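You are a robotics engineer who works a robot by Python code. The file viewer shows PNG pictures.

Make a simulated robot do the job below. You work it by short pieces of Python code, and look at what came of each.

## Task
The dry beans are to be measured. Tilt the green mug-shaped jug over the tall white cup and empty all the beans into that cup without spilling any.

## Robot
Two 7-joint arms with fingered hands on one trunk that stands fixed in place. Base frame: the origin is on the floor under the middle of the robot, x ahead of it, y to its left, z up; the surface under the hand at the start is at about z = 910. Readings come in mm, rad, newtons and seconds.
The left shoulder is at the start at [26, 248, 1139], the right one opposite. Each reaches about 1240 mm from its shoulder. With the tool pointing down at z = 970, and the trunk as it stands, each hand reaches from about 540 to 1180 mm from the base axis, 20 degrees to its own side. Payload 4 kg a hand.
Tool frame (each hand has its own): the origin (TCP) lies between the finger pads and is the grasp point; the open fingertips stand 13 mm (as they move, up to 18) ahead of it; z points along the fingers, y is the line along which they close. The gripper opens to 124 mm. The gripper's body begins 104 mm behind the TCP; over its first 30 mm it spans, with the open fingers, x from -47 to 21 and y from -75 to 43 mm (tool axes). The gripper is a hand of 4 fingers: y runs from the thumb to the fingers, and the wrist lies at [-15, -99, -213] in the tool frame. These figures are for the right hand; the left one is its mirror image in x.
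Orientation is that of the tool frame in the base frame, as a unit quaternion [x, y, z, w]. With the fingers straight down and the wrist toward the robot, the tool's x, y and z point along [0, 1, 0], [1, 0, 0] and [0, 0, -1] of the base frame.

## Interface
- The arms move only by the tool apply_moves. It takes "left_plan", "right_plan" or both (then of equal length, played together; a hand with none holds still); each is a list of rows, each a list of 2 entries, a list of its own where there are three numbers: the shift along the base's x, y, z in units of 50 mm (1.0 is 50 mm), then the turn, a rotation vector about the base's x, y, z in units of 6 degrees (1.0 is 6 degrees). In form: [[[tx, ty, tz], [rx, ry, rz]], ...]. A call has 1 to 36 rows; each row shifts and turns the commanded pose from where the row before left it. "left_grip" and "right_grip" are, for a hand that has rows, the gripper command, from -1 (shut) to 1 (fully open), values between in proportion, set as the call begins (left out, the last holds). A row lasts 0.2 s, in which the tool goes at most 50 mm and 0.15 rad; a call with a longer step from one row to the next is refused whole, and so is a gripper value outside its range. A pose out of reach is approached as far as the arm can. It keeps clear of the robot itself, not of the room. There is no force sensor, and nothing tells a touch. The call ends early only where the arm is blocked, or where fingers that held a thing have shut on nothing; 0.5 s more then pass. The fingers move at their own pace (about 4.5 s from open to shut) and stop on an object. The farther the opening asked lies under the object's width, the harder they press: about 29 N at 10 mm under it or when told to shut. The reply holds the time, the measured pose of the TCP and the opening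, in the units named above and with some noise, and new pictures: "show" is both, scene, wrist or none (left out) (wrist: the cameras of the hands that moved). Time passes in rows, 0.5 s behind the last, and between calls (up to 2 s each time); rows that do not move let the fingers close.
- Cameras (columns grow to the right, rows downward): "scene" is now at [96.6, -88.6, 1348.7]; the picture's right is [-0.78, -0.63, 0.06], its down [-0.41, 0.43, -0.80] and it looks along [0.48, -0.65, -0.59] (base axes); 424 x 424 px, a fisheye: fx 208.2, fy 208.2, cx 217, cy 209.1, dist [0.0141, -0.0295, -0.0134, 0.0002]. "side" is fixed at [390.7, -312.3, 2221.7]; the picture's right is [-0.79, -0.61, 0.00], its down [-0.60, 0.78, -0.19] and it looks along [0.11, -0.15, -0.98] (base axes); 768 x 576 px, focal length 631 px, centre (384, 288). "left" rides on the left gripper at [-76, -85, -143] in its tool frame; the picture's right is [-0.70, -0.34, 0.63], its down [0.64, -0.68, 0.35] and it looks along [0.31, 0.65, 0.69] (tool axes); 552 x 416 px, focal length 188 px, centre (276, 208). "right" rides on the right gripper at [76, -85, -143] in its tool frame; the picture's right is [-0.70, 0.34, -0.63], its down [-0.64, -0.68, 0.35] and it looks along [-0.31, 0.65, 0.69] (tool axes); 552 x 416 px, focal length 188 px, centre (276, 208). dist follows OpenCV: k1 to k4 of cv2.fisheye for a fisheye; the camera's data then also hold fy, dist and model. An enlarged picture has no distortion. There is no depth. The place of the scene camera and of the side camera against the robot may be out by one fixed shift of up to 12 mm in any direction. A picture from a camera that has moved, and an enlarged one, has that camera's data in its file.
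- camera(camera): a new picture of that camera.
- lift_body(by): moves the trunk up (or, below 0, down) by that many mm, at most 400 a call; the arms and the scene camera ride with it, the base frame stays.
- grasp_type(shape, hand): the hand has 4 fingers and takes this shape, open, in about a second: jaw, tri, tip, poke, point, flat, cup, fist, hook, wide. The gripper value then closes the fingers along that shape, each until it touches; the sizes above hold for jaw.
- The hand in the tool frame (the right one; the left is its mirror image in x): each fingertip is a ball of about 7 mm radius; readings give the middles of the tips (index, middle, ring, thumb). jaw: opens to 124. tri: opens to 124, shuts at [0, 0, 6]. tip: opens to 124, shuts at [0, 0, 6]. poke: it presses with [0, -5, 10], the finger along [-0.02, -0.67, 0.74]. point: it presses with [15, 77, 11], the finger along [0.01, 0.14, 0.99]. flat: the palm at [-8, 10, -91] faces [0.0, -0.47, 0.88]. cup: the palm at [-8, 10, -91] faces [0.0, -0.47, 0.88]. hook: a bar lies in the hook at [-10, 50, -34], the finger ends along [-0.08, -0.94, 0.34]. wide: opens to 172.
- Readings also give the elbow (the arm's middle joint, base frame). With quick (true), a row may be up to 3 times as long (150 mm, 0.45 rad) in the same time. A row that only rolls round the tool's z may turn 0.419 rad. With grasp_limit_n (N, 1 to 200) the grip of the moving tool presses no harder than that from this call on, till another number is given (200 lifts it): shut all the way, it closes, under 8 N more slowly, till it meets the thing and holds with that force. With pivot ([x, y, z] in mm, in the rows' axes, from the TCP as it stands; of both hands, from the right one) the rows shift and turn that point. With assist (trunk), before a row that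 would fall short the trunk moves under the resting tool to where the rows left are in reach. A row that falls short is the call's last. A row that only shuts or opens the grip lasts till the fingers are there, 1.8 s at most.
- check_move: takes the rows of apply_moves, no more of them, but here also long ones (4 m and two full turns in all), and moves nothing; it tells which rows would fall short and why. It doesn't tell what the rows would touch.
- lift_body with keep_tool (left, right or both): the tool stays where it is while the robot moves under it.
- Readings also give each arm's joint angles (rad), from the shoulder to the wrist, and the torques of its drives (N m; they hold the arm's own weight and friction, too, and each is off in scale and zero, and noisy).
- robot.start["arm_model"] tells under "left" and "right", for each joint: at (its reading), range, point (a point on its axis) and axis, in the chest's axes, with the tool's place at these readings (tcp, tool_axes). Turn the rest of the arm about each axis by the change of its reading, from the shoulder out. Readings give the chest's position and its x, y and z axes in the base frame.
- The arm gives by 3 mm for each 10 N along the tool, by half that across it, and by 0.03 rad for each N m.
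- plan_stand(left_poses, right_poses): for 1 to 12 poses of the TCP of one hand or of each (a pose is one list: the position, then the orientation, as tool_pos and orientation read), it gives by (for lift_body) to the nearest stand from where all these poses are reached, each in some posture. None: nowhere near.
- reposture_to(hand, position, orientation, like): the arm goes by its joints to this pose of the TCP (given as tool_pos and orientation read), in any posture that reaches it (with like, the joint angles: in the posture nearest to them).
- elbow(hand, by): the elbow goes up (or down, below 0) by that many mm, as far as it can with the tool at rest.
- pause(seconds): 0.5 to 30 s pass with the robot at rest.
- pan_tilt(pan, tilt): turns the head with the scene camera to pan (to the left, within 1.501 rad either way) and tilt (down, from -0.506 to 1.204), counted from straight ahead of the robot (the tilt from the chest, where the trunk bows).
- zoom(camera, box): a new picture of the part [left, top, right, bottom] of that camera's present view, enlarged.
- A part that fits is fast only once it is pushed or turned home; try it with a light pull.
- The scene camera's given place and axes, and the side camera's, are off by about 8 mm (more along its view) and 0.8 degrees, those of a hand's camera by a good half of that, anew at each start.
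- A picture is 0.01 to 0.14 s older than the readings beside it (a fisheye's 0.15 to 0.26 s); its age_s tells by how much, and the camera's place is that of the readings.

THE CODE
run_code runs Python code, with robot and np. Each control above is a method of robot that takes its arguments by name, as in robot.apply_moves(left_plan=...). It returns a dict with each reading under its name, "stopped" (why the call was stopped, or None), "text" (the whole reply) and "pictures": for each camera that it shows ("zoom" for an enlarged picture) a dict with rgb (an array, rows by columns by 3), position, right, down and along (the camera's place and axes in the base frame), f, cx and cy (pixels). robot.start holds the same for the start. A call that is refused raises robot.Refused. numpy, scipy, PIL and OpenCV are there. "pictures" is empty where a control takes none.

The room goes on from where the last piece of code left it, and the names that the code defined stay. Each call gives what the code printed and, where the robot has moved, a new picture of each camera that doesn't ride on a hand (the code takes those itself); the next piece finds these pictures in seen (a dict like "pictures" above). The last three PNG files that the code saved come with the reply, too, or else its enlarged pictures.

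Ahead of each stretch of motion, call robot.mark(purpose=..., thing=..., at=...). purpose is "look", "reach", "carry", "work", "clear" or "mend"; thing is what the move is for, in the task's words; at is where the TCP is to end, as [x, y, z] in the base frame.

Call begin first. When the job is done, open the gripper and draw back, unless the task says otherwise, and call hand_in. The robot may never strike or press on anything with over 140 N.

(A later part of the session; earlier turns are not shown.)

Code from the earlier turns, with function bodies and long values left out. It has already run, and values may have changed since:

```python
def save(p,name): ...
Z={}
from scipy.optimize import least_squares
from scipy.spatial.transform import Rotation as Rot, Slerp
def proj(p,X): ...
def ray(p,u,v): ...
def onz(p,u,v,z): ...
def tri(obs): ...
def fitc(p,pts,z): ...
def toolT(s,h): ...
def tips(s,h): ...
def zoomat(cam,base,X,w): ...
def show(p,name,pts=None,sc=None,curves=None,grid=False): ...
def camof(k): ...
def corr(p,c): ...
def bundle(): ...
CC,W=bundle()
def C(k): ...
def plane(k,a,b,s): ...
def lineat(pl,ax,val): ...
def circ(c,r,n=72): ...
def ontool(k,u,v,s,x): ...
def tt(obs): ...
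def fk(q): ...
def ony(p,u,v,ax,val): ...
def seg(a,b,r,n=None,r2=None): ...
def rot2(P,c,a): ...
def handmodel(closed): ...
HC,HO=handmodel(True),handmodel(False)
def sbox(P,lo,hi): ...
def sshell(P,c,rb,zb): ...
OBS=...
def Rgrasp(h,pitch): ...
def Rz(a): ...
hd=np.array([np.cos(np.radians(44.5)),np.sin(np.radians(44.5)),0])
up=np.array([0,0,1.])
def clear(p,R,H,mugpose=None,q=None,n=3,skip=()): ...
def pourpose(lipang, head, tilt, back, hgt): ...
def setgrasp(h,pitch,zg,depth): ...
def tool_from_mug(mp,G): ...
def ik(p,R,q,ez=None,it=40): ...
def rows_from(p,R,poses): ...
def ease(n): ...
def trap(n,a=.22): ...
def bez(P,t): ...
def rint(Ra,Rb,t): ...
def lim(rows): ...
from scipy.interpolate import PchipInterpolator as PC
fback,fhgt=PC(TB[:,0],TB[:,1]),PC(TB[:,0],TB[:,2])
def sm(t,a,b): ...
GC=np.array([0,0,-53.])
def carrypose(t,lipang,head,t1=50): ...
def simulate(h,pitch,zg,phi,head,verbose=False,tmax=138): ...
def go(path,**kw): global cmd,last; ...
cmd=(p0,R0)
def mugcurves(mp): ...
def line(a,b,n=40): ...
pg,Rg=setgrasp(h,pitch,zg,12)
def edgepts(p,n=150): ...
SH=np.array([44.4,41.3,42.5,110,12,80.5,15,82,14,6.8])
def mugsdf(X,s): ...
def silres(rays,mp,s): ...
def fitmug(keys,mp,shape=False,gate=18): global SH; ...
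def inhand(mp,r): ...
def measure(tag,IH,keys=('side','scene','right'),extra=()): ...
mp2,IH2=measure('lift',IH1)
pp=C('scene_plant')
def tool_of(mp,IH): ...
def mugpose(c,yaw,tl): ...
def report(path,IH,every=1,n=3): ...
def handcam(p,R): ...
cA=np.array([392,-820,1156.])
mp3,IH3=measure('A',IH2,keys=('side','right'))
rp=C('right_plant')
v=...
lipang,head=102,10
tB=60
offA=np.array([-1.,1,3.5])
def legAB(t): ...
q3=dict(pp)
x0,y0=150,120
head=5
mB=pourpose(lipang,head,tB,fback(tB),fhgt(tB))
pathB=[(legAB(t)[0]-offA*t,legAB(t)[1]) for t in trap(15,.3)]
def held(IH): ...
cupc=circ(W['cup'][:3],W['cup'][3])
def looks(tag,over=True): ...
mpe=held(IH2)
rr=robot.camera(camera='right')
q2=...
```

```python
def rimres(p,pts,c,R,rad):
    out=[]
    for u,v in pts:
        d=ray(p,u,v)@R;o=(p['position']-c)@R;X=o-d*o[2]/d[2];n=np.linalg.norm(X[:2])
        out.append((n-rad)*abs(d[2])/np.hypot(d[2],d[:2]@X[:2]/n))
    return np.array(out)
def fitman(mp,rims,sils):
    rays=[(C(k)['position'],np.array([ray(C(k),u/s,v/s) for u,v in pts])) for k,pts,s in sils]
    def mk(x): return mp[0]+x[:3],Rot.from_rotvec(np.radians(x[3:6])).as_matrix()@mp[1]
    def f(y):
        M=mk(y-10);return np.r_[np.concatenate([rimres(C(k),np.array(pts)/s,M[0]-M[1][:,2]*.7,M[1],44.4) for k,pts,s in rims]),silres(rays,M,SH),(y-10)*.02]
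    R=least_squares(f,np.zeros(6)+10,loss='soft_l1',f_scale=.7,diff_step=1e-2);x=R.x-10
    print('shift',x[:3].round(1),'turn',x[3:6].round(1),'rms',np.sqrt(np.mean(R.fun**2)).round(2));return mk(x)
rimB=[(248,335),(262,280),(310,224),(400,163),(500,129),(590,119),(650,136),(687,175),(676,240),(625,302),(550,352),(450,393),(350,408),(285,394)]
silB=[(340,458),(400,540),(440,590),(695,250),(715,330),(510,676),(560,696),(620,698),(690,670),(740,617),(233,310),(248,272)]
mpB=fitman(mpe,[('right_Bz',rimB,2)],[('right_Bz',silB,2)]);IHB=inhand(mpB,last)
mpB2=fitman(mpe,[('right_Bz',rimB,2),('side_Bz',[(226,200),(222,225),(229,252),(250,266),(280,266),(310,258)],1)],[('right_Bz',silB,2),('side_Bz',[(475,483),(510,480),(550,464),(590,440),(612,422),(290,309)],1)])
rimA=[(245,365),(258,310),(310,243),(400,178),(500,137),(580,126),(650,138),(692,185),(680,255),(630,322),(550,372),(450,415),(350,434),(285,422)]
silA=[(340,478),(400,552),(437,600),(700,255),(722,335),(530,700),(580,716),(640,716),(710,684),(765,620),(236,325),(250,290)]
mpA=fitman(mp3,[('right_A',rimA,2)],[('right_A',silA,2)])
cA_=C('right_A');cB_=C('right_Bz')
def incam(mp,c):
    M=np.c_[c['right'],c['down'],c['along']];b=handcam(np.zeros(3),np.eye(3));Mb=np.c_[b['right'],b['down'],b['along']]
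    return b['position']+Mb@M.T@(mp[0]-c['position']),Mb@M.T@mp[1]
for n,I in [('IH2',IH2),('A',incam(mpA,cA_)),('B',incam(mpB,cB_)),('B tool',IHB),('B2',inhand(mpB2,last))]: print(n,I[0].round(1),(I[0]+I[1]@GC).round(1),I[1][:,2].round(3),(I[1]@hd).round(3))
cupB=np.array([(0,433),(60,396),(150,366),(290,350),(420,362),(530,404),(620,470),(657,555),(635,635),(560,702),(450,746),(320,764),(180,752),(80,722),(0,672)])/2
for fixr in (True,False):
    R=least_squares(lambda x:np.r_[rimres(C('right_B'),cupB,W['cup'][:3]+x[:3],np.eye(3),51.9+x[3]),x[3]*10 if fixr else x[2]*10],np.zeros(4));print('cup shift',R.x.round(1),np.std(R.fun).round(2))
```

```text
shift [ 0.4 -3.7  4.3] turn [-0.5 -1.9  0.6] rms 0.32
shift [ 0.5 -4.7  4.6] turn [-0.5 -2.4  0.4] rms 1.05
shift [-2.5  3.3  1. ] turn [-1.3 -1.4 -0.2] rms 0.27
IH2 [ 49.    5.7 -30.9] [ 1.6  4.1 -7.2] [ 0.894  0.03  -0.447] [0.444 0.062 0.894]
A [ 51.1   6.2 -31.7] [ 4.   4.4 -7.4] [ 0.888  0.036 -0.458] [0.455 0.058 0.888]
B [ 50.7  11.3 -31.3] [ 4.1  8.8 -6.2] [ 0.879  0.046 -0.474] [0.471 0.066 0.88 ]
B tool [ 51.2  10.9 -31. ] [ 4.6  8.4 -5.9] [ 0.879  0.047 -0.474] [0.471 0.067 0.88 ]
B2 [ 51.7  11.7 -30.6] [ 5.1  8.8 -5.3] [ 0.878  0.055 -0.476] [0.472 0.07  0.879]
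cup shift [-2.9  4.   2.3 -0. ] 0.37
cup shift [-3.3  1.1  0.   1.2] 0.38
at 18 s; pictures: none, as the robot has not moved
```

```python
cup_fix=W['cup'].copy()
W['cup']=cup_fix+[-3,3.5,1.8,0]
TB=np.array([(40,40,72),(50,32,62),(58,27,53),(75,22,29),(90,19,13),(100,18,7),(120,17,1),(140,15,5)],float)
fback,fhgt=PC(TB[:,0],TB[:,1]),PC(TB[:,0],TB[:,2])
pm,Rm_=toolT(last,'right');offB=pm-cmd[0]
t0=np.degrees(np.arccos(mpB[1][2,2]));print(t0)
def pourtool(t,IH): p,R=tool_of(pourpose(lipang,head,t,fback(t),fhgt(t)),IH);return p-offB,R
def pourpath(t0,ts,IH,blend=5):
    s=pourtool(t0,IH);dp=cmd[0]-s[0];dR=Rot.from_matrix(cmd[1]@s[1].T).as_rotvec();out=[]
    for i,t in enumerate(ts):
        w=max(0,1-(i+1)/blend);p,R=pourtool(t,IH);out.append((p+dp*w,Rot.from_rotvec(dR*w).as_matrix()@R))
    return out
ts=t0+(90-t0)*np.cumsum(v:=np.array([2,3.5,4,4,4,3.5,3,2.5,2,1.7,1.4]))/v.sum()
path=pourpath(t0,ts,IHB);report(path,IHB,every=2)
robot.mark(purpose='work',thing='green mug-shaped jug over the tall white cup',at=[float(x) for x in pourtool(138,IHB)[0]])
r=go(path);IH2=IHB
cupc=circ(W['cup'][:3],W['cup'][3])
def handlook(tag,gam=.7):
    Z['right_'+tag]=robot.camera(camera='right')['pictures']['right'];q=C('right_'+tag);q['rgb']=255*(q['rgb']/255.)**gam
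    show(q,'right_'+tag,curves=mugcurves(held(IH2))[:1]+[cupc])
handlook('C')
Z['side_C']=zoomat('side',Z['side1'],W['cup'][:3]+[-20,0,-20],150);show(C('side_C'),'side_C',curves=mugcurves(held(IH2))[:1])
```

```text
58.051544404746295
[  322. -1067.  1131.] tilt 60 [ 1.54  1.91 -1.38  1.79  0.14 -1.71  1.68] [-114. -750. 1161.] [(15, 'handle', 'plant'), (17, 'thumb', 'cup'), (29, 'mug', 'cup')]
[  324. -1064.  1130.] tilt 68 [ 1.5   1.9  -1.37  1.78  0.11 -1.74  1.58] [-104. -752. 1166.] [(18, 'handle', 'plant'), (21, 'thumb', 'cup'), (25, 'mug', 'cup')]
[  326. -1061.  1129.] tilt 76 [ 1.46  1.88 -1.36  1.78  0.07 -1.75  1.47] [ -94. -754. 1170.] [(20, 'handle', 'plant'), (21, 'mug', 'cup'), (25, 'thumb', 'cup')]
[  330. -1060.  1129.] tilt 82 [ 1.42  1.87 -1.34  1.77  0.03 -1.76  1.38] [ -85. -756. 1173.] [(17, 'mug', 'cup'), (20, 'handle', 'plant'), (24, 'handle', 'cup')]
[  334. -1060.  1129.] tilt 87 [ 1.4   1.85 -1.34  1.76  0.01 -1.76  1.31] [ -79. -758. 1175.] [(15, 'mug', 'cup'), (20, 'handle', 'cup'), (20, 'handle', 'plant')]
[  336. -1060.  1130.] tilt 90 [ 1.38  1.85 -1.33  1.75 -0.01 -1.76  1.27] [ -75. -758. 1175.] [(14, 'mug', 'cup'), (19, 'handle', 'cup'), (21, 'handle', 'plant')]
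stopped None t 20.6 pos [  335.1 -1056.2  1131.5] err [-0.9  3.6  1.6] [0.02 0.16 0.09]
  right_gripper_width 88.7
  right_fingertips [[8.2, 50.4, 5.5], [-9.3, 51.2, 5.6], [-25.6, 51.1, 0.1], [1.3, -55.7, 2.2]]
  right_joint angles [1.365, 1.862, -1.309, 1.78, -0.007, -1.772, 1.26]
  right_joint torques [6.02, 12.4, 18.6, -2.23, -1.88, -0.05, 0.37]
  right_elbow [-81.6, -755.4, 1181.2]
  chest position [-9.6, -6.1, 1141.4]
at 21 s; pictures: scene, side, right_C.png, side_C.png
```

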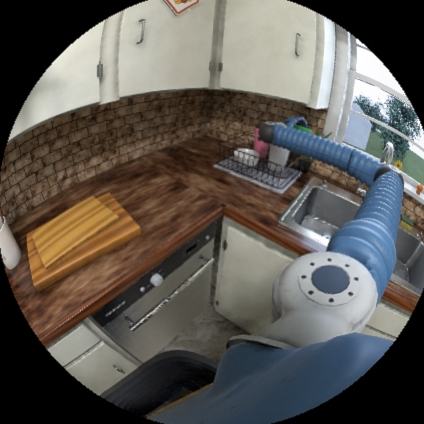

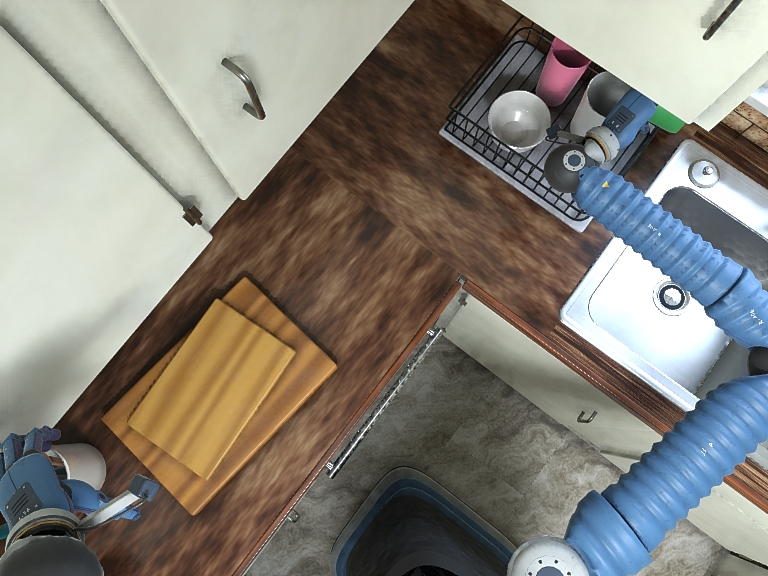

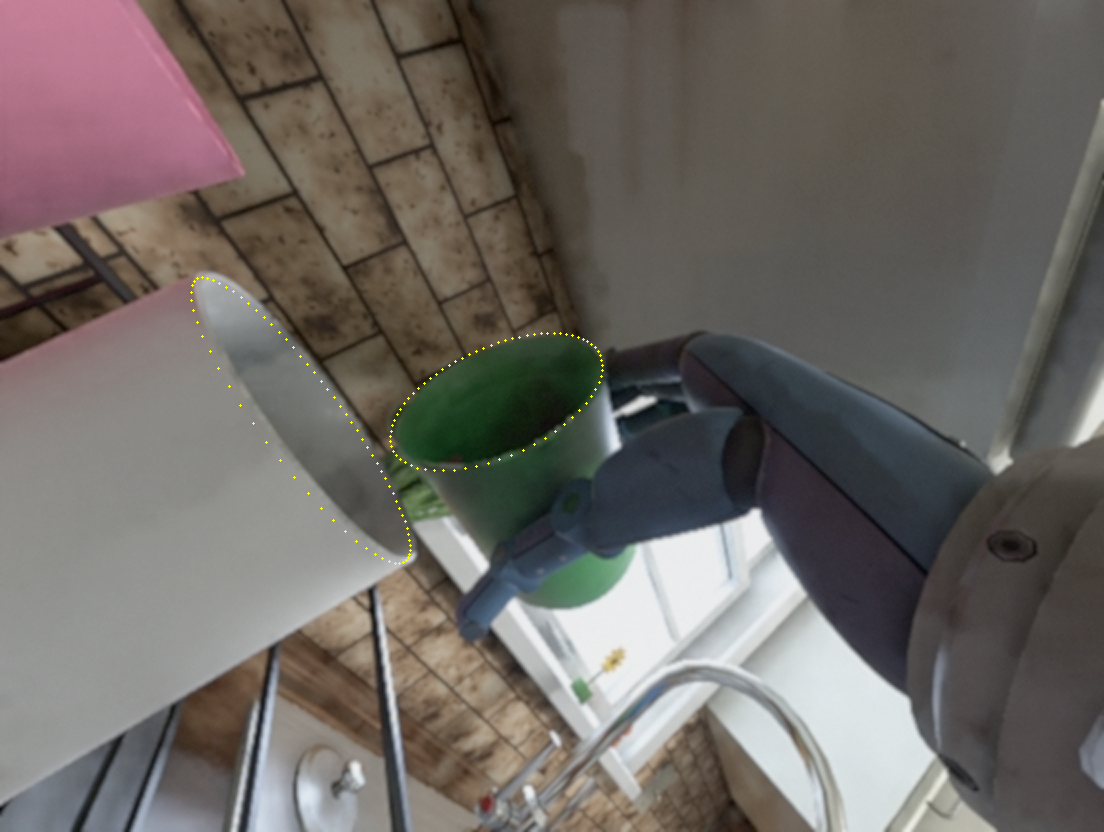

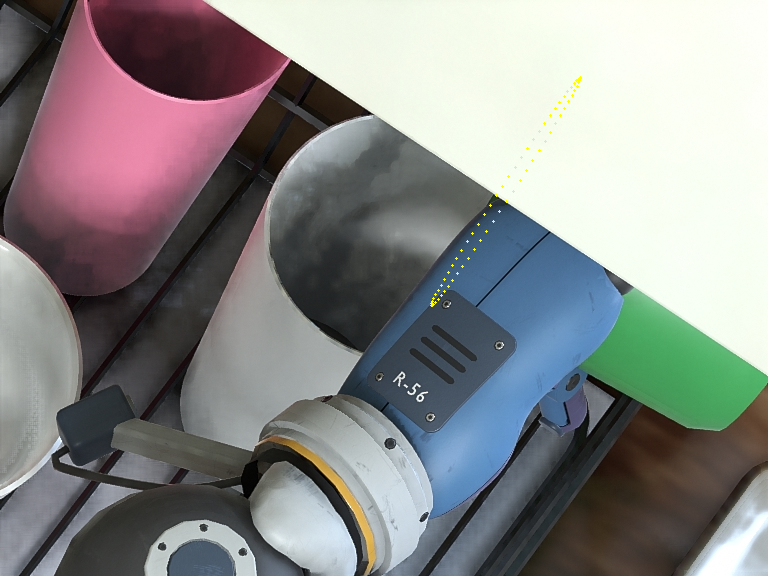

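```python
cupC=np.array([(192,284),(205,271),(232,279),(270,313),(330,380),(385,468),(416,550),(402,565),(370,542),(320,485),(260,408),(215,338)])/2
R=least_squares(lambda x:rimres(C('right_C'),cupC,W['cup'][:3]+x,np.eye(3),52.3),np.zeros(3));print('cup shift',R.x.round(1),np.std(R.fun).round(2))
assert np.linalg.norm(R.x)<7
W['cup']=W['cup']+np.r_[R.x*[.5,.5,1],0];cupc=circ(W['cup'][:3],W['cup'][3])
offB=toolT(last,'right')[0]-cmd[0]
ts=np.linspace(90,118,23)[1:]
path=pourpath(90,ts,IHB,blend=3);report(path,IHB,every=5)
r=go(path)
handlook('D')
Z['side_D']=robot.zoom(camera='side',box=[500,40,740,220])['pictures']['zoom'];show(C('side_D'),'side_D',sc=1.5)
Z['scene_D']=robot.zoom(camera='scene',box=[235,105,325,195])['pictures']['zoom'];show(C('scene_D'),'scene_D')
```

```text
cup shift [0.6 2.3 2.8] 0.57
[  337. -1060.  1131.] tilt 91 [ 1.36  1.85 -1.31  1.75 -0.01 -1.76  1.25] [ -73. -758. 1178.] [(12, 'mug', 'cup'), (17, 'handle', 'cup'), (20, 'handle', 'plant')]
[  342. -1060.  1135.] tilt 98 [ 1.33  1.83 -1.3   1.74 -0.05 -1.75  1.16] [ -66. -760. 1180.] [(13, 'mug', 'cup'), (16, 'handle', 'cup'), (20, 'handle', 'plant')]
[  347. -1059.  1138.] tilt 104 [ 1.3   1.82 -1.29  1.73 -0.08 -1.75  1.06] [ -58. -761. 1181.] [(14, 'mug', 'cup'), (15, 'handle', 'cup'), (20, 'handle', 'plant')]
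[  353. -1059.  1141.] tilt 110 [ 1.27  1.81 -1.28  1.72 -0.11 -1.73  0.97] [ -51. -762. 1181.] [(13, 'handle', 'cup'), (15, 'mug', 'cup'), (21, 'handle', 'plant')]
[  360. -1058.  1143.] tilt 117 [ 1.24  1.8  -1.27  1.71 -0.15 -1.72  0.87] [ -44. -763. 1181.] [(12, 'handle', 'cup'), (18, 'mug', 'cup'), (21, 'handle', 'plant')]
[  361. -1058.  1144.] tilt 118 [ 1.24  1.79 -1.26  1.71 -0.15 -1.72  0.85] [ -43. -763. 1181.] [(12, 'handle', 'cup'), (18, 'mug', 'cup'), (21, 'handle', 'plant')]
stopped None t 28.4 pos [  359.3 -1054.9  1146.2] err [-2.   3.1  2. ] [-0.15 -0.19  0.08]
  right_gripper_width 89.1
  right_fingertips [[8.2, 50.4, 5.5], [-9.3, 51.2, 5.6], [-25.6, 51.1, 0.1], [1.3, -55.7, 2.2]]
  right_joint angles [1.25, 1.808, -1.258, 1.74, -0.155, -1.724, 0.843]
  right_joint torques [8.25, 16.75, 17.81, -1.24, -1.48, 0.09, 0.38]
  right_elbow [-50.2, -762.1, 1184.2]
  chest position [-9.5, -5.5, 1139.3]
at 29 s; pictures: scene, side, right_D.png, side_D.png, scene_D.png
```

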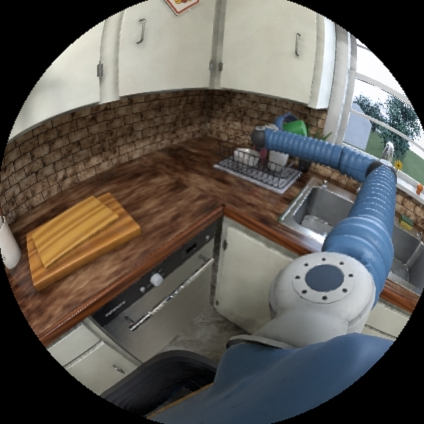

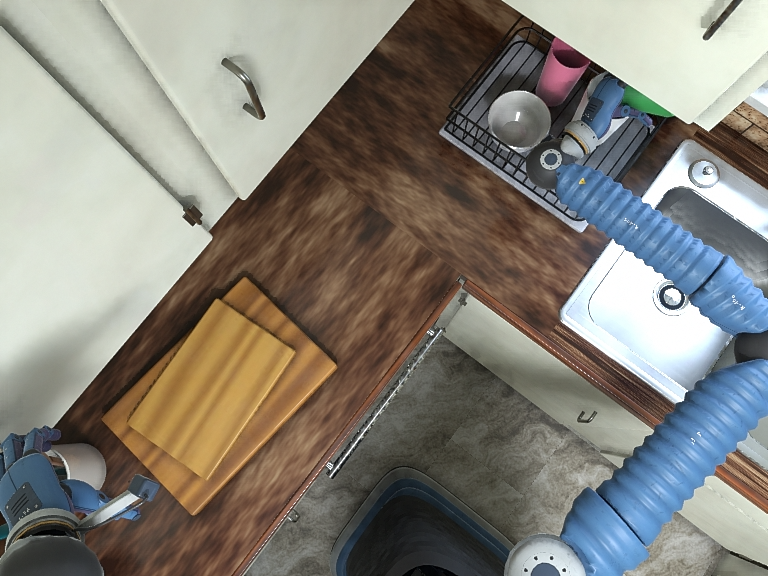

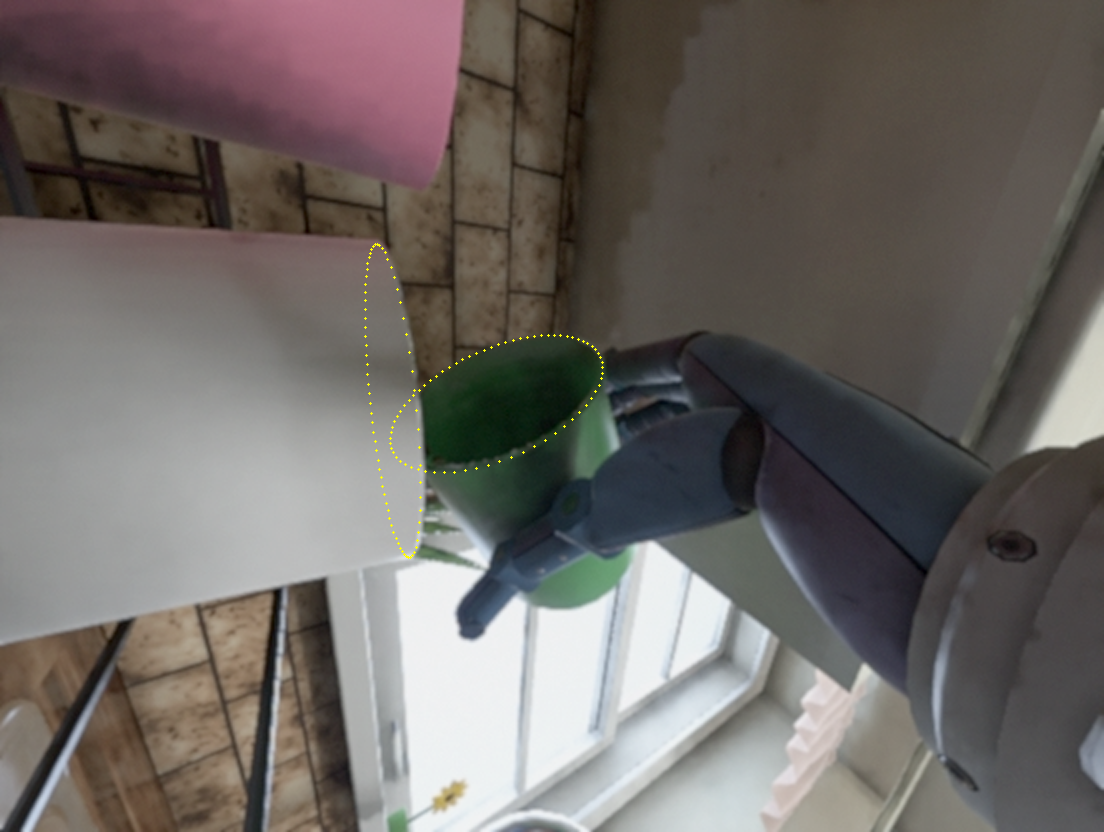

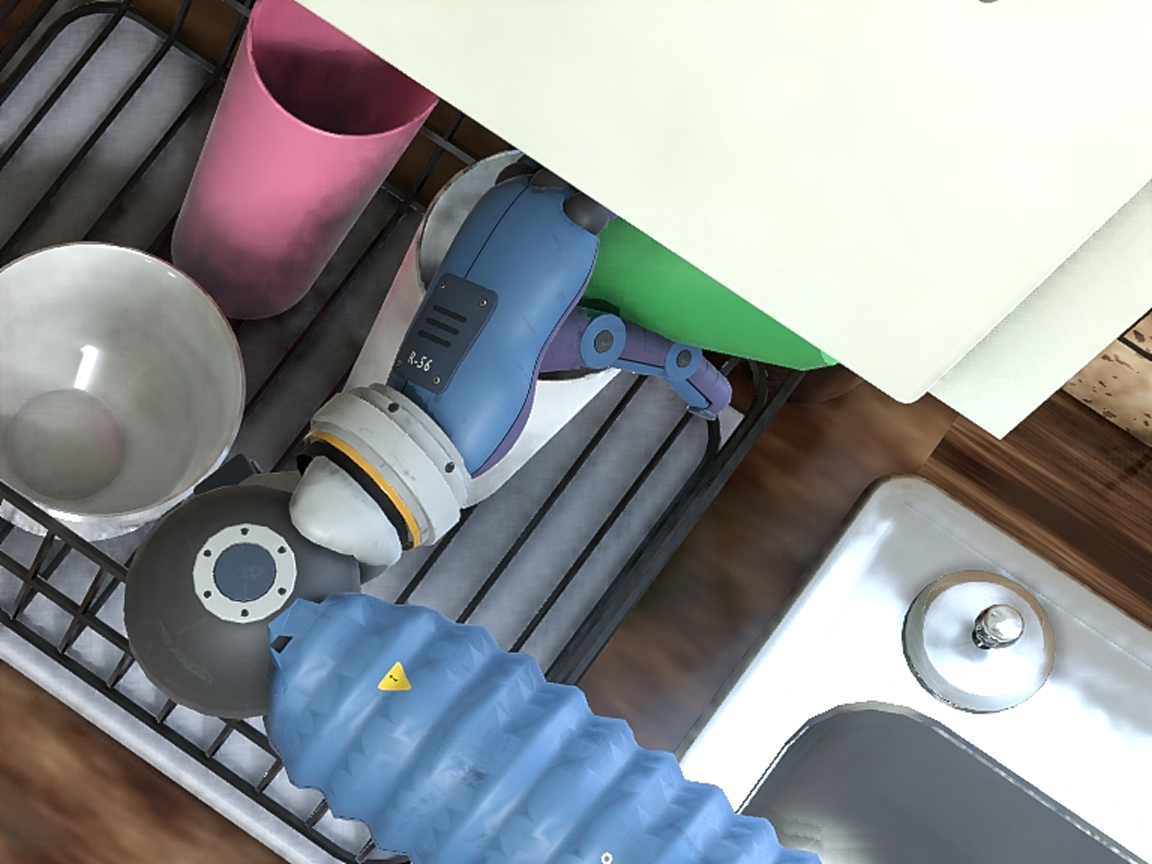

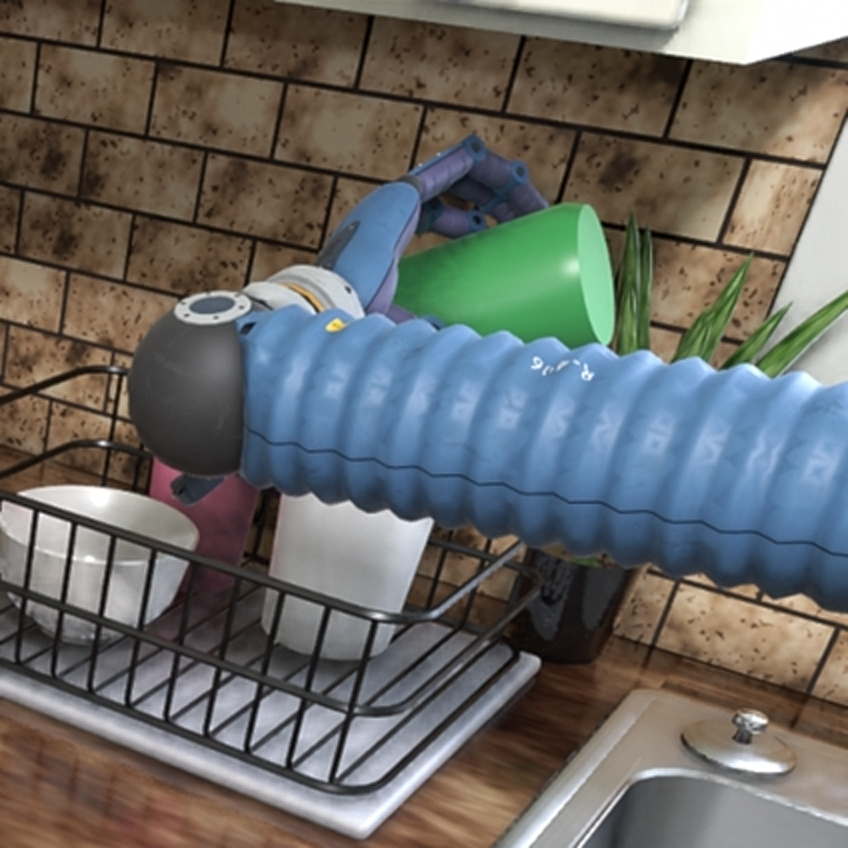

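```python
TB=np.array([(40,40,72),(50,32,62),(58,27,53),(75,22,29),(90,19,13),(100,18,7),(120,17,1),(130,16,2),(146,14,5)],float)
fback,fhgt=PC(TB[:,0],TB[:,1]),PC(TB[:,0],TB[:,2])
def pourtool(t,IH):
    p,R=tool_of(pourpose(lipang-5*np.clip((t-122)/23,0,1),head,t,fback(t),fhgt(t)),IH);return p-offB,R
v=np.r_[np.full(8,1.3),np.linspace(1.5,2.4,7),1.6,.8];ts=118+27*np.cumsum(v)/v.sum()
path=pourpath(118,ts,IHB,blend=3);report([(p+offB,R) for p,R in path],IHB,every=3,n=4)
q=np.array(last['right_joint angles']);cm=[]
for p,R in path:
    q=ik(p,R,q);cm.append(clear(p+offB,R,HC,(p+offB+R@IHB[0],R@IHB[1]),q,1)[0][0])
assert min(cm)>=11,cm
r=go(path+[path[-1]]*2)
handlook('E',.55)
Z['side_E']=robot.zoom(camera='side',box=[480,40,720,220])['pictures']['zoom'];show(C('side_E'),'side_E',sc=1.5)
Z['scene_E']=robot.zoom(camera='scene',box=[230,105,320,195])['pictures']['zoom'];show(C('scene_E'),'scene_E')
```

```text
[  362. -1054.  1147.] tilt 119 [ 1.24  1.79 -1.26  1.72 -0.16 -1.72  0.83] [ -43. -763. 1181.] [(12, 'handle', 'cup'), (20, 'mug', 'cup'), (21, 'cam', 'rack'), (25, 'handle', 'plant')]
[  367. -1054.  1149.] tilt 123 [ 1.23  1.79 -1.25  1.72 -0.17 -1.71  0.76] [ -39. -764. 1181.] [(13, 'handle', 'cup'), (18, 'cam', 'rack'), (22, 'mug', 'cup'), (25, 'handle', 'plant')]
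[  371. -1053.  1151.] tilt 127 [ 1.22  1.78 -1.24  1.71 -0.18 -1.7   0.69] [ -34. -765. 1180.] [(12, 'handle', 'cup'), (17, 'cam', 'rack'), (22, 'mug', 'cup'), (26, 'handle', 'plant')]
[  377. -1053.  1154.] tilt 132 [ 1.2   1.76 -1.23  1.7  -0.19 -1.69  0.61] [ -28. -765. 1178.] [(12, 'handle', 'cup'), (15, 'cam', 'rack'), (22, 'mug', 'cup'), (27, 'handle', 'plant')]
[  385. -1052.  1157.] tilt 138 [ 1.19  1.75 -1.22  1.68 -0.2  -1.68  0.5 ] [ -19. -766. 1176.] [(13, 'cam', 'rack'), (13, 'handle', 'cup'), (22, 'mug', 'cup'), (29, 'handle', 'plant')]
[  394. -1051.  1159.] tilt 144 [ 1.17  1.73 -1.2   1.67 -0.22 -1.67  0.39] [ -10. -767. 1172.] [(12, 'cam', 'rack'), (13, 'handle', 'cup'), (22, 'mug', 'cup'), (29, 'cam', 'bowl')]
[  395. -1051.  1159.] tilt 145 [ 1.17  1.73 -1.2   1.66 -0.22 -1.67  0.38] [  -9. -767. 1172.] [(12, 'cam', 'rack'), (13, 'handle', 'cup'), (22, 'mug', 'cup'), (29, 'cam', 'bowl')]
stopped None t 33.1 pos [  393.7 -1051.7  1160.3] err [-1.8  2.6  2.5] [0.27 0.13 0.35]
  right_gripper_width 89.1
  right_fingertips [[8.2, 50.4, 5.5], [-9.3, 51.2, 5.6], [-25.6, 51.1, 0.1], [1.3, -55.7, 2.2]]
  right_joint angles [1.159, 1.742, -1.183, 1.684, -0.215, -1.67, 0.372]
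  right_joint torques [11.28, 20.24, 18.0, -1.93, -1.47, -0.11, 0.37]
  right_elbow [-17.9, -765.1, 1175.4]
  chest position [-9.4, -5.4, 1139.3]
at 33 s; pictures: scene, side, right_E.png, side_E.png, scene_E.png
```

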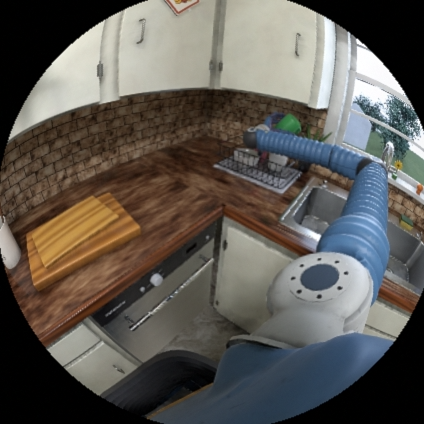

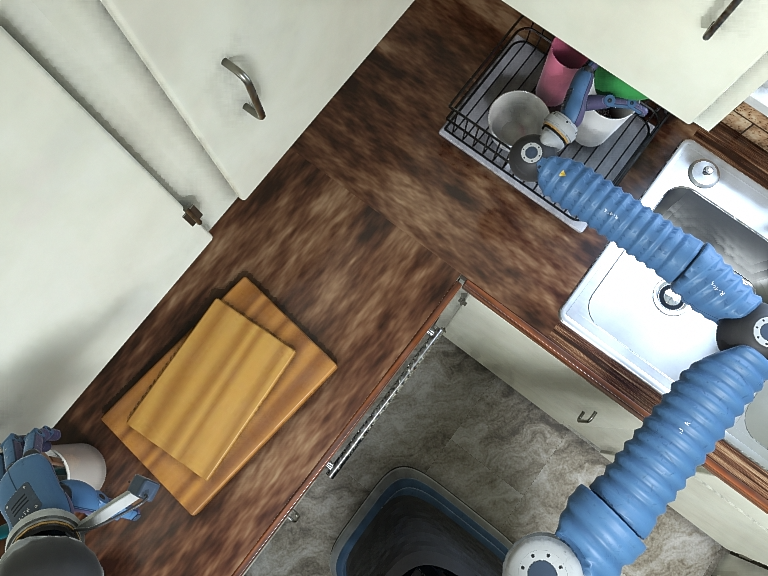

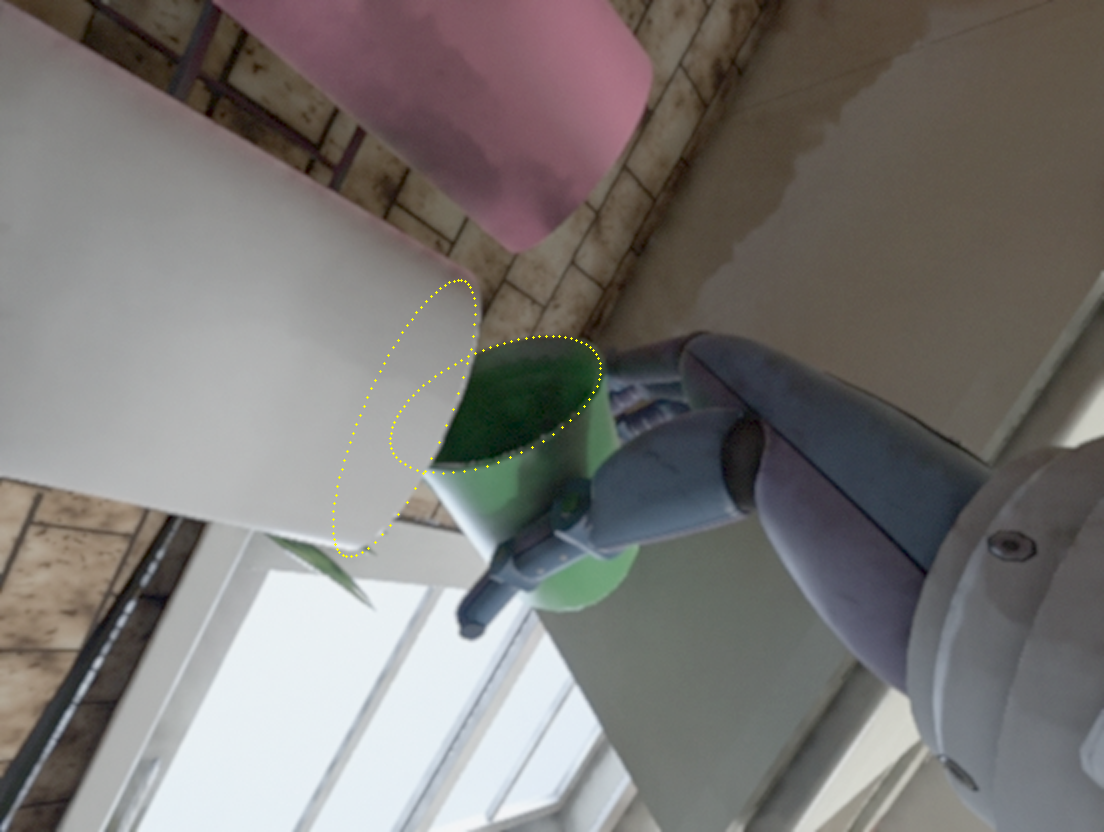

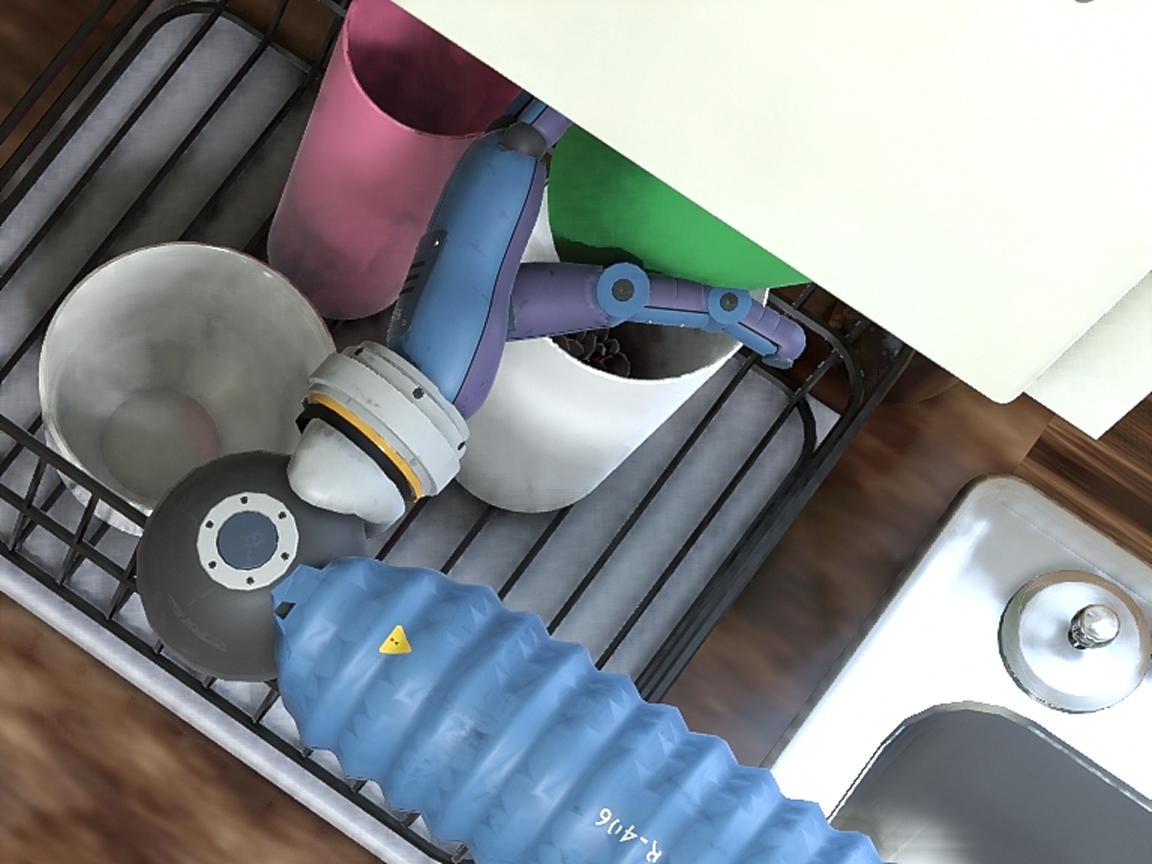

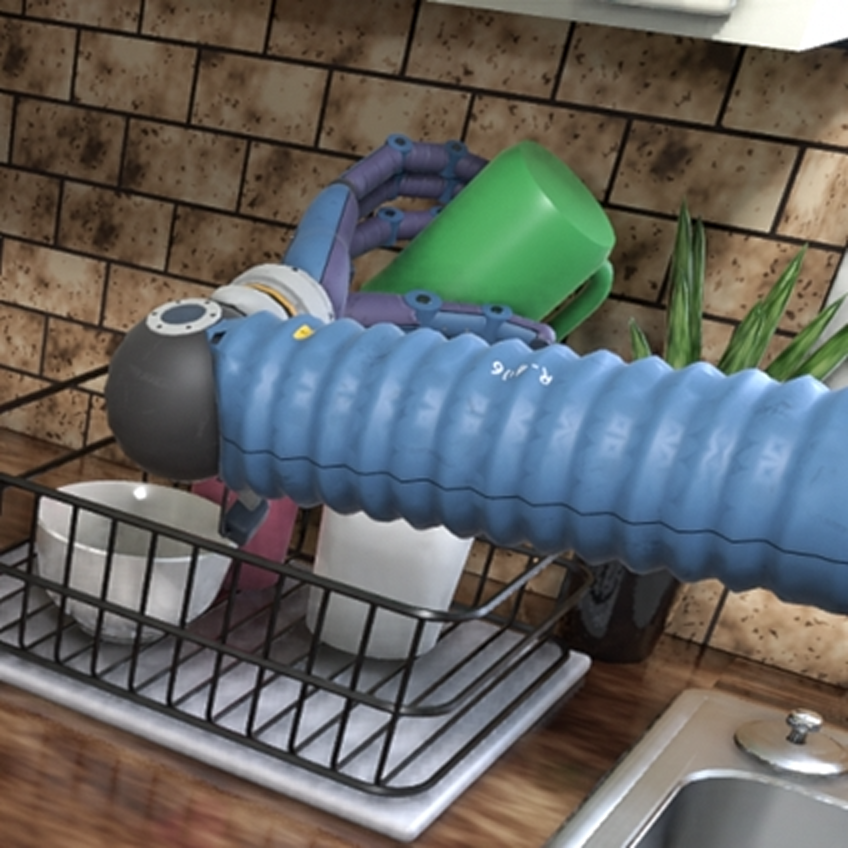

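```python
from scipy.ndimage import gaussian_filter1d
def retime(poses,n,a=.15,smooth=4,vp=34,vr=.13):
    P=np.array([p for p,R in poses]);Rr=Rot.from_matrix(np.array([R for p,R in poses]))
    ds=np.maximum(np.linalg.norm(np.diff(P,axis=0),axis=1)/vp,(Rr[1:]*Rr[:-1].inv()).magnitude()/vr)+1e-6
    s=np.r_[0,np.cumsum(ds)];print('length in rows',s[-1].round(1));u=np.minimum(trap(n,a)*s[-1],s[-1])
    return [(np.array([np.interp(x,s,P[:,i]) for i in range(3)]),Slerp(s,Rr)(x).as_matrix()) for x in u]
cV=np.array([415,-775,1150.]);ax=C('side1')['position']-cV;ax/=np.linalg.norm(ax)
RV=Rot.from_rotvec(np.cross(up,ax)/np.linalg.norm(np.cross(up,ax))*np.arccos(ax[2])).as_matrix()@Rz(-64)
tV=tool_of((cV-RV@GC,RV),IHB);tV=(tV[0]-offB,tV[1])
back=[]
for t in np.linspace(145,72,40):
    p,R=pourtool(t,IHB);w=(145-t)/73;back.append((p+np.array([-4*w*w,0,12*np.sin(w*np.pi/2)]),R))
pe,Re=back[-1]
Rmid_=tool_of(mugpose(cA,-92,38),IHB)[1]
for t in np.linspace(0,1,60)[1:]:
    back.append((bez([pe,pe+[-22,12,4],pe+[-14,190,8],tV[0]],t),rint(rint(Re,Rmid_,t),rint(Rmid_,tV[1],t),t)))
pathV=retime(back,26);print(lim(rows_from(*cmd,pathV)))
report([(p+offB,R) for p,R in pathV],IHB,n=3)
```

```text
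length in rows 20.7
(np.float64(30.29179697546508), np.float64(0.11585596866454834))
[  393. -1051.  1159.] tilt 144 [ 1.16  1.73 -1.19  1.67 -0.22 -1.67  0.4 ] [ -11. -767. 1174.] [(12, 'cam', 'rack'), (14, 'handle', 'cup'), (22, 'mug', 'cup')]
[  388. -1051.  1159.] tilt 140 [ 1.17  1.74 -1.2   1.68 -0.21 -1.68  0.47] [ -16. -767. 1176.] [(13, 'cam', 'rack'), (14, 'handle', 'cup'), (23, 'mug', 'cup')]
[  381. -1052.  1158.] tilt 135 [ 1.18  1.76 -1.21  1.69 -0.19 -1.69  0.56] [ -24. -766. 1179.] [(15, 'cam', 'rack'), (15, 'handle', 'cup'), (24, 'mug', 'cup')]
[  372. -1053.  1156.] tilt 128 [ 1.2   1.78 -1.22  1.7  -0.18 -1.7   0.67] [ -33. -764. 1181.] [(16, 'handle', 'cup'), (18, 'cam', 'rack'), (25, 'mug', 'cup')]
[  364. -1054.  1154.] tilt 122 [ 1.22  1.79 -1.24  1.72 -0.17 -1.71  0.79] [ -42. -763. 1183.] [(18, 'handle', 'cup'), (23, 'cam', 'rack'), (25, 'handle', 'plant')]
[  356. -1055.  1151.] tilt 115 [ 1.24  1.8  -1.25  1.73 -0.13 -1.73  0.88] [ -49. -762. 1184.] [(19, 'handle', 'cup'), (24, 'handle', 'plant'), (24, 'mug', 'cup')]
[  349. -1055.  1150.] tilt 108 [ 1.27  1.82 -1.26  1.74 -0.1  -1.74  0.98] [ -56. -761. 1184.] [(21, 'handle', 'cup'), (24, 'handle', 'plant'), (24, 'mug', 'cup')]
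[  343. -1056.  1148.] tilt 102 [ 1.3   1.83 -1.27  1.75 -0.06 -1.75  1.08] [ -64. -760. 1183.] [(23, 'handle', 'cup'), (24, 'handle', 'plant'), (24, 'mug', 'cup')]
[  337. -1056.  1146.] tilt 95 [ 1.33  1.85 -1.28  1.76 -0.03 -1.76  1.17] [ -72. -758. 1182.] [(24, 'handle', 'plant'), (25, 'mug', 'cup'), (26, 'handle', 'cup')]
[  331. -1057.  1145.] tilt 88 [ 1.37  1.86 -1.29  1.77  0.01 -1.76  1.27] [ -81. -757. 1181.] [(24, 'handle', 'plant'), (27, 'mug', 'cup'), (30, 'handle', 'cup')]
[  326. -1057.  1144.] tilt 82 [ 1.4   1.88 -1.3   1.78  0.04 -1.76  1.36] [ -91. -755. 1178.] [(24, 'handle', 'plant'), (30, 'mug', 'cup'), (33, 'thumb', 'cup')]
[  321. -1058.  1145.] tilt 75 [ 1.44  1.89 -1.31  1.79  0.08 -1.76  1.45] [-100. -753. 1175.] [(24, 'handle', 'plant'), (33, 'thumb', 'cup'), (34, 'palm', 'cabR')]
[  316. -1055.  1146.] tilt 69 [ 1.48  1.92 -1.32  1.81  0.12 -1.75  1.54] [-113. -749. 1172.] [(27, 'handle', 'plant'), (32, 'palm', 'cabR'), (35, 'thumb', 'cup')]
[  311. -1042.  1147.] tilt 62 [ 1.52  1.95 -1.34  1.86  0.16 -1.73  1.62] [-131. -744. 1168.] [(30, 'palm', 'cabR'), (36, 'fingers', 'cabR'), (40, 'handle', 'plant')]
[  309. -1023.  1148.] tilt 56 [ 1.56  1.99 -1.35  1.93  0.2  -1.72  1.71] [-150. -738. 1162.] [(29, 'palm', 'cabR'), (34, 'fingers', 'cabR'), (38, 'handle', 'cup')]
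[ 310. -998. 1149.] tilt 50 [ 1.6   2.02 -1.37  2.    0.23 -1.7   1.79] [-168. -732. 1155.] [(29, 'palm', 'cabR'), (32, 'handle', 'cup'), (33, 'fingers', 'cabR')]
[ 313. -970. 1149.] tilt 44 [ 1.64  2.06 -1.38  2.08  0.25 -1.68  1.87] [-184. -725. 1147.] [(29, 'handle', 'cup'), (32, 'palm', 'cabR'), (35, 'fingers', 'cabR')]
[ 319. -940. 1149.] tilt 39 [ 1.68  2.08 -1.4   2.15  0.26 -1.65  1.95] [-197. -719. 1138.] [(34, 'handle', 'cup'), (46, 'palm', 'cabR'), (48, 'fingers', 'cabR')]
[ 328. -911. 1149.] tilt 34 [ 1.71  2.11 -1.42  2.22  0.26 -1.62  2.03] [-207. -714. 1129.] [(47, 'handle', 'cup'), (58, 'mug', 'rack'), (59, 'mug', 'cabR')]
[ 339. -883. 1148.] tilt 30 [ 1.74  2.12 -1.45  2.28  0.25 -1.58  2.1 ] [-214. -711. 1121.] [(57, 'mug', 'rack'), (68, 'handle', 'cup'), (68, 'mug', 'cabR')]
[ 352. -856. 1147.] tilt 27 [ 1.77  2.13 -1.48  2.33  0.23 -1.54  2.17] [-218. -708. 1113.] [(54, 'mug', 'rack'), (84, 'mug', 'cabR'), (86, 'handle', 'rack')]
[ 368. -830. 1146.] tilt 25 [ 1.79  2.13 -1.52  2.37  0.19 -1.5   2.25] [-218. -707. 1106.] [(58, 'mug', 'rack'), (83, 'handle', 'rack'), (104, 'mug', 'cabR')]
[ 386. -806. 1144.] tilt 23 [ 1.81  2.13 -1.56  2.4   0.14 -1.44  2.33] [-216. -708. 1101.] [(66, 'mug', 'rack'), (86, 'handle', 'rack'), (102, 'fingers', 'rack')]
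[ 403. -787. 1143.] tilt 23 [ 1.82  2.12 -1.6   2.42  0.08 -1.4   2.39] [-211. -711. 1097.] [(73, 'mug', 'rack'), (93, 'handle', 'rack'), (102, 'fingers', 'rack')]
[ 416. -775. 1141.] tilt 23 [ 1.83  2.11 -1.63  2.42  0.04 -1.36  2.44] [-206. -713. 1095.] [(78, 'mug', 'rack'), (99, 'handle', 'rack'), (103, 'fingers', 'rack')]
[ 420. -771. 1141.] tilt 24 [ 1.83  2.11 -1.64  2.42  0.03 -1.35  2.46] [-204. -714. 1094.] [(79, 'mug', 'rack'), (102, 'handle', 'rack'), (104, 'fingers', 'rack')]
at 33 s; pictures: none, as the robot has not moved
```

```python
robot.mark(purpose='carry',thing='green mug-shaped jug',at=[float(x) for x in pg])
r=go(pathV)
mpV=held(IHB)
Z['side_V']=zoomat('side',Z['side1'],mpV[0]+mpV[1]@GC,128);q=C('side_V');q['rgb']=255*(q['rgb']/255.)**.7;show(q,'side_V')
Z['side_V2']=robot.zoom(camera='side',box=[430,0,720,218])['pictures']['zoom'];q=C('side_V2');q['rgb']=255*(q['rgb']/255.)**.7;show(q,'side_V2',sc=1.5)
handlook('V',.7)
```

```text
stopped None t 38.6 pos [ 418.  -772.3 1142.9] err [-3.1  2.7  3.8] [ 0.13  0.03 -0.07]
  right_gripper_width 88.2
  right_fingertips [[8.2, 50.4, 5.5], [-9.3, 51.2, 5.6], [-25.6, 51.1, 0.1], [1.3, -55.7, 2.2]]
  right_joint angles [1.859, 2.114, -1.639, 2.433, 0.04, -1.36, 2.431]
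  right_joint torques [-3.74, -6.77, 14.25, -0.34, -1.42, 0.32, 0.37]
  right_elbow [-209.7, -711.6, 1089.9]
  chest position [-11.4, -4.1, 1138.9]
at 39 s; pictures: scene, side, side_V.png, side_V2.png, right_V.png
```

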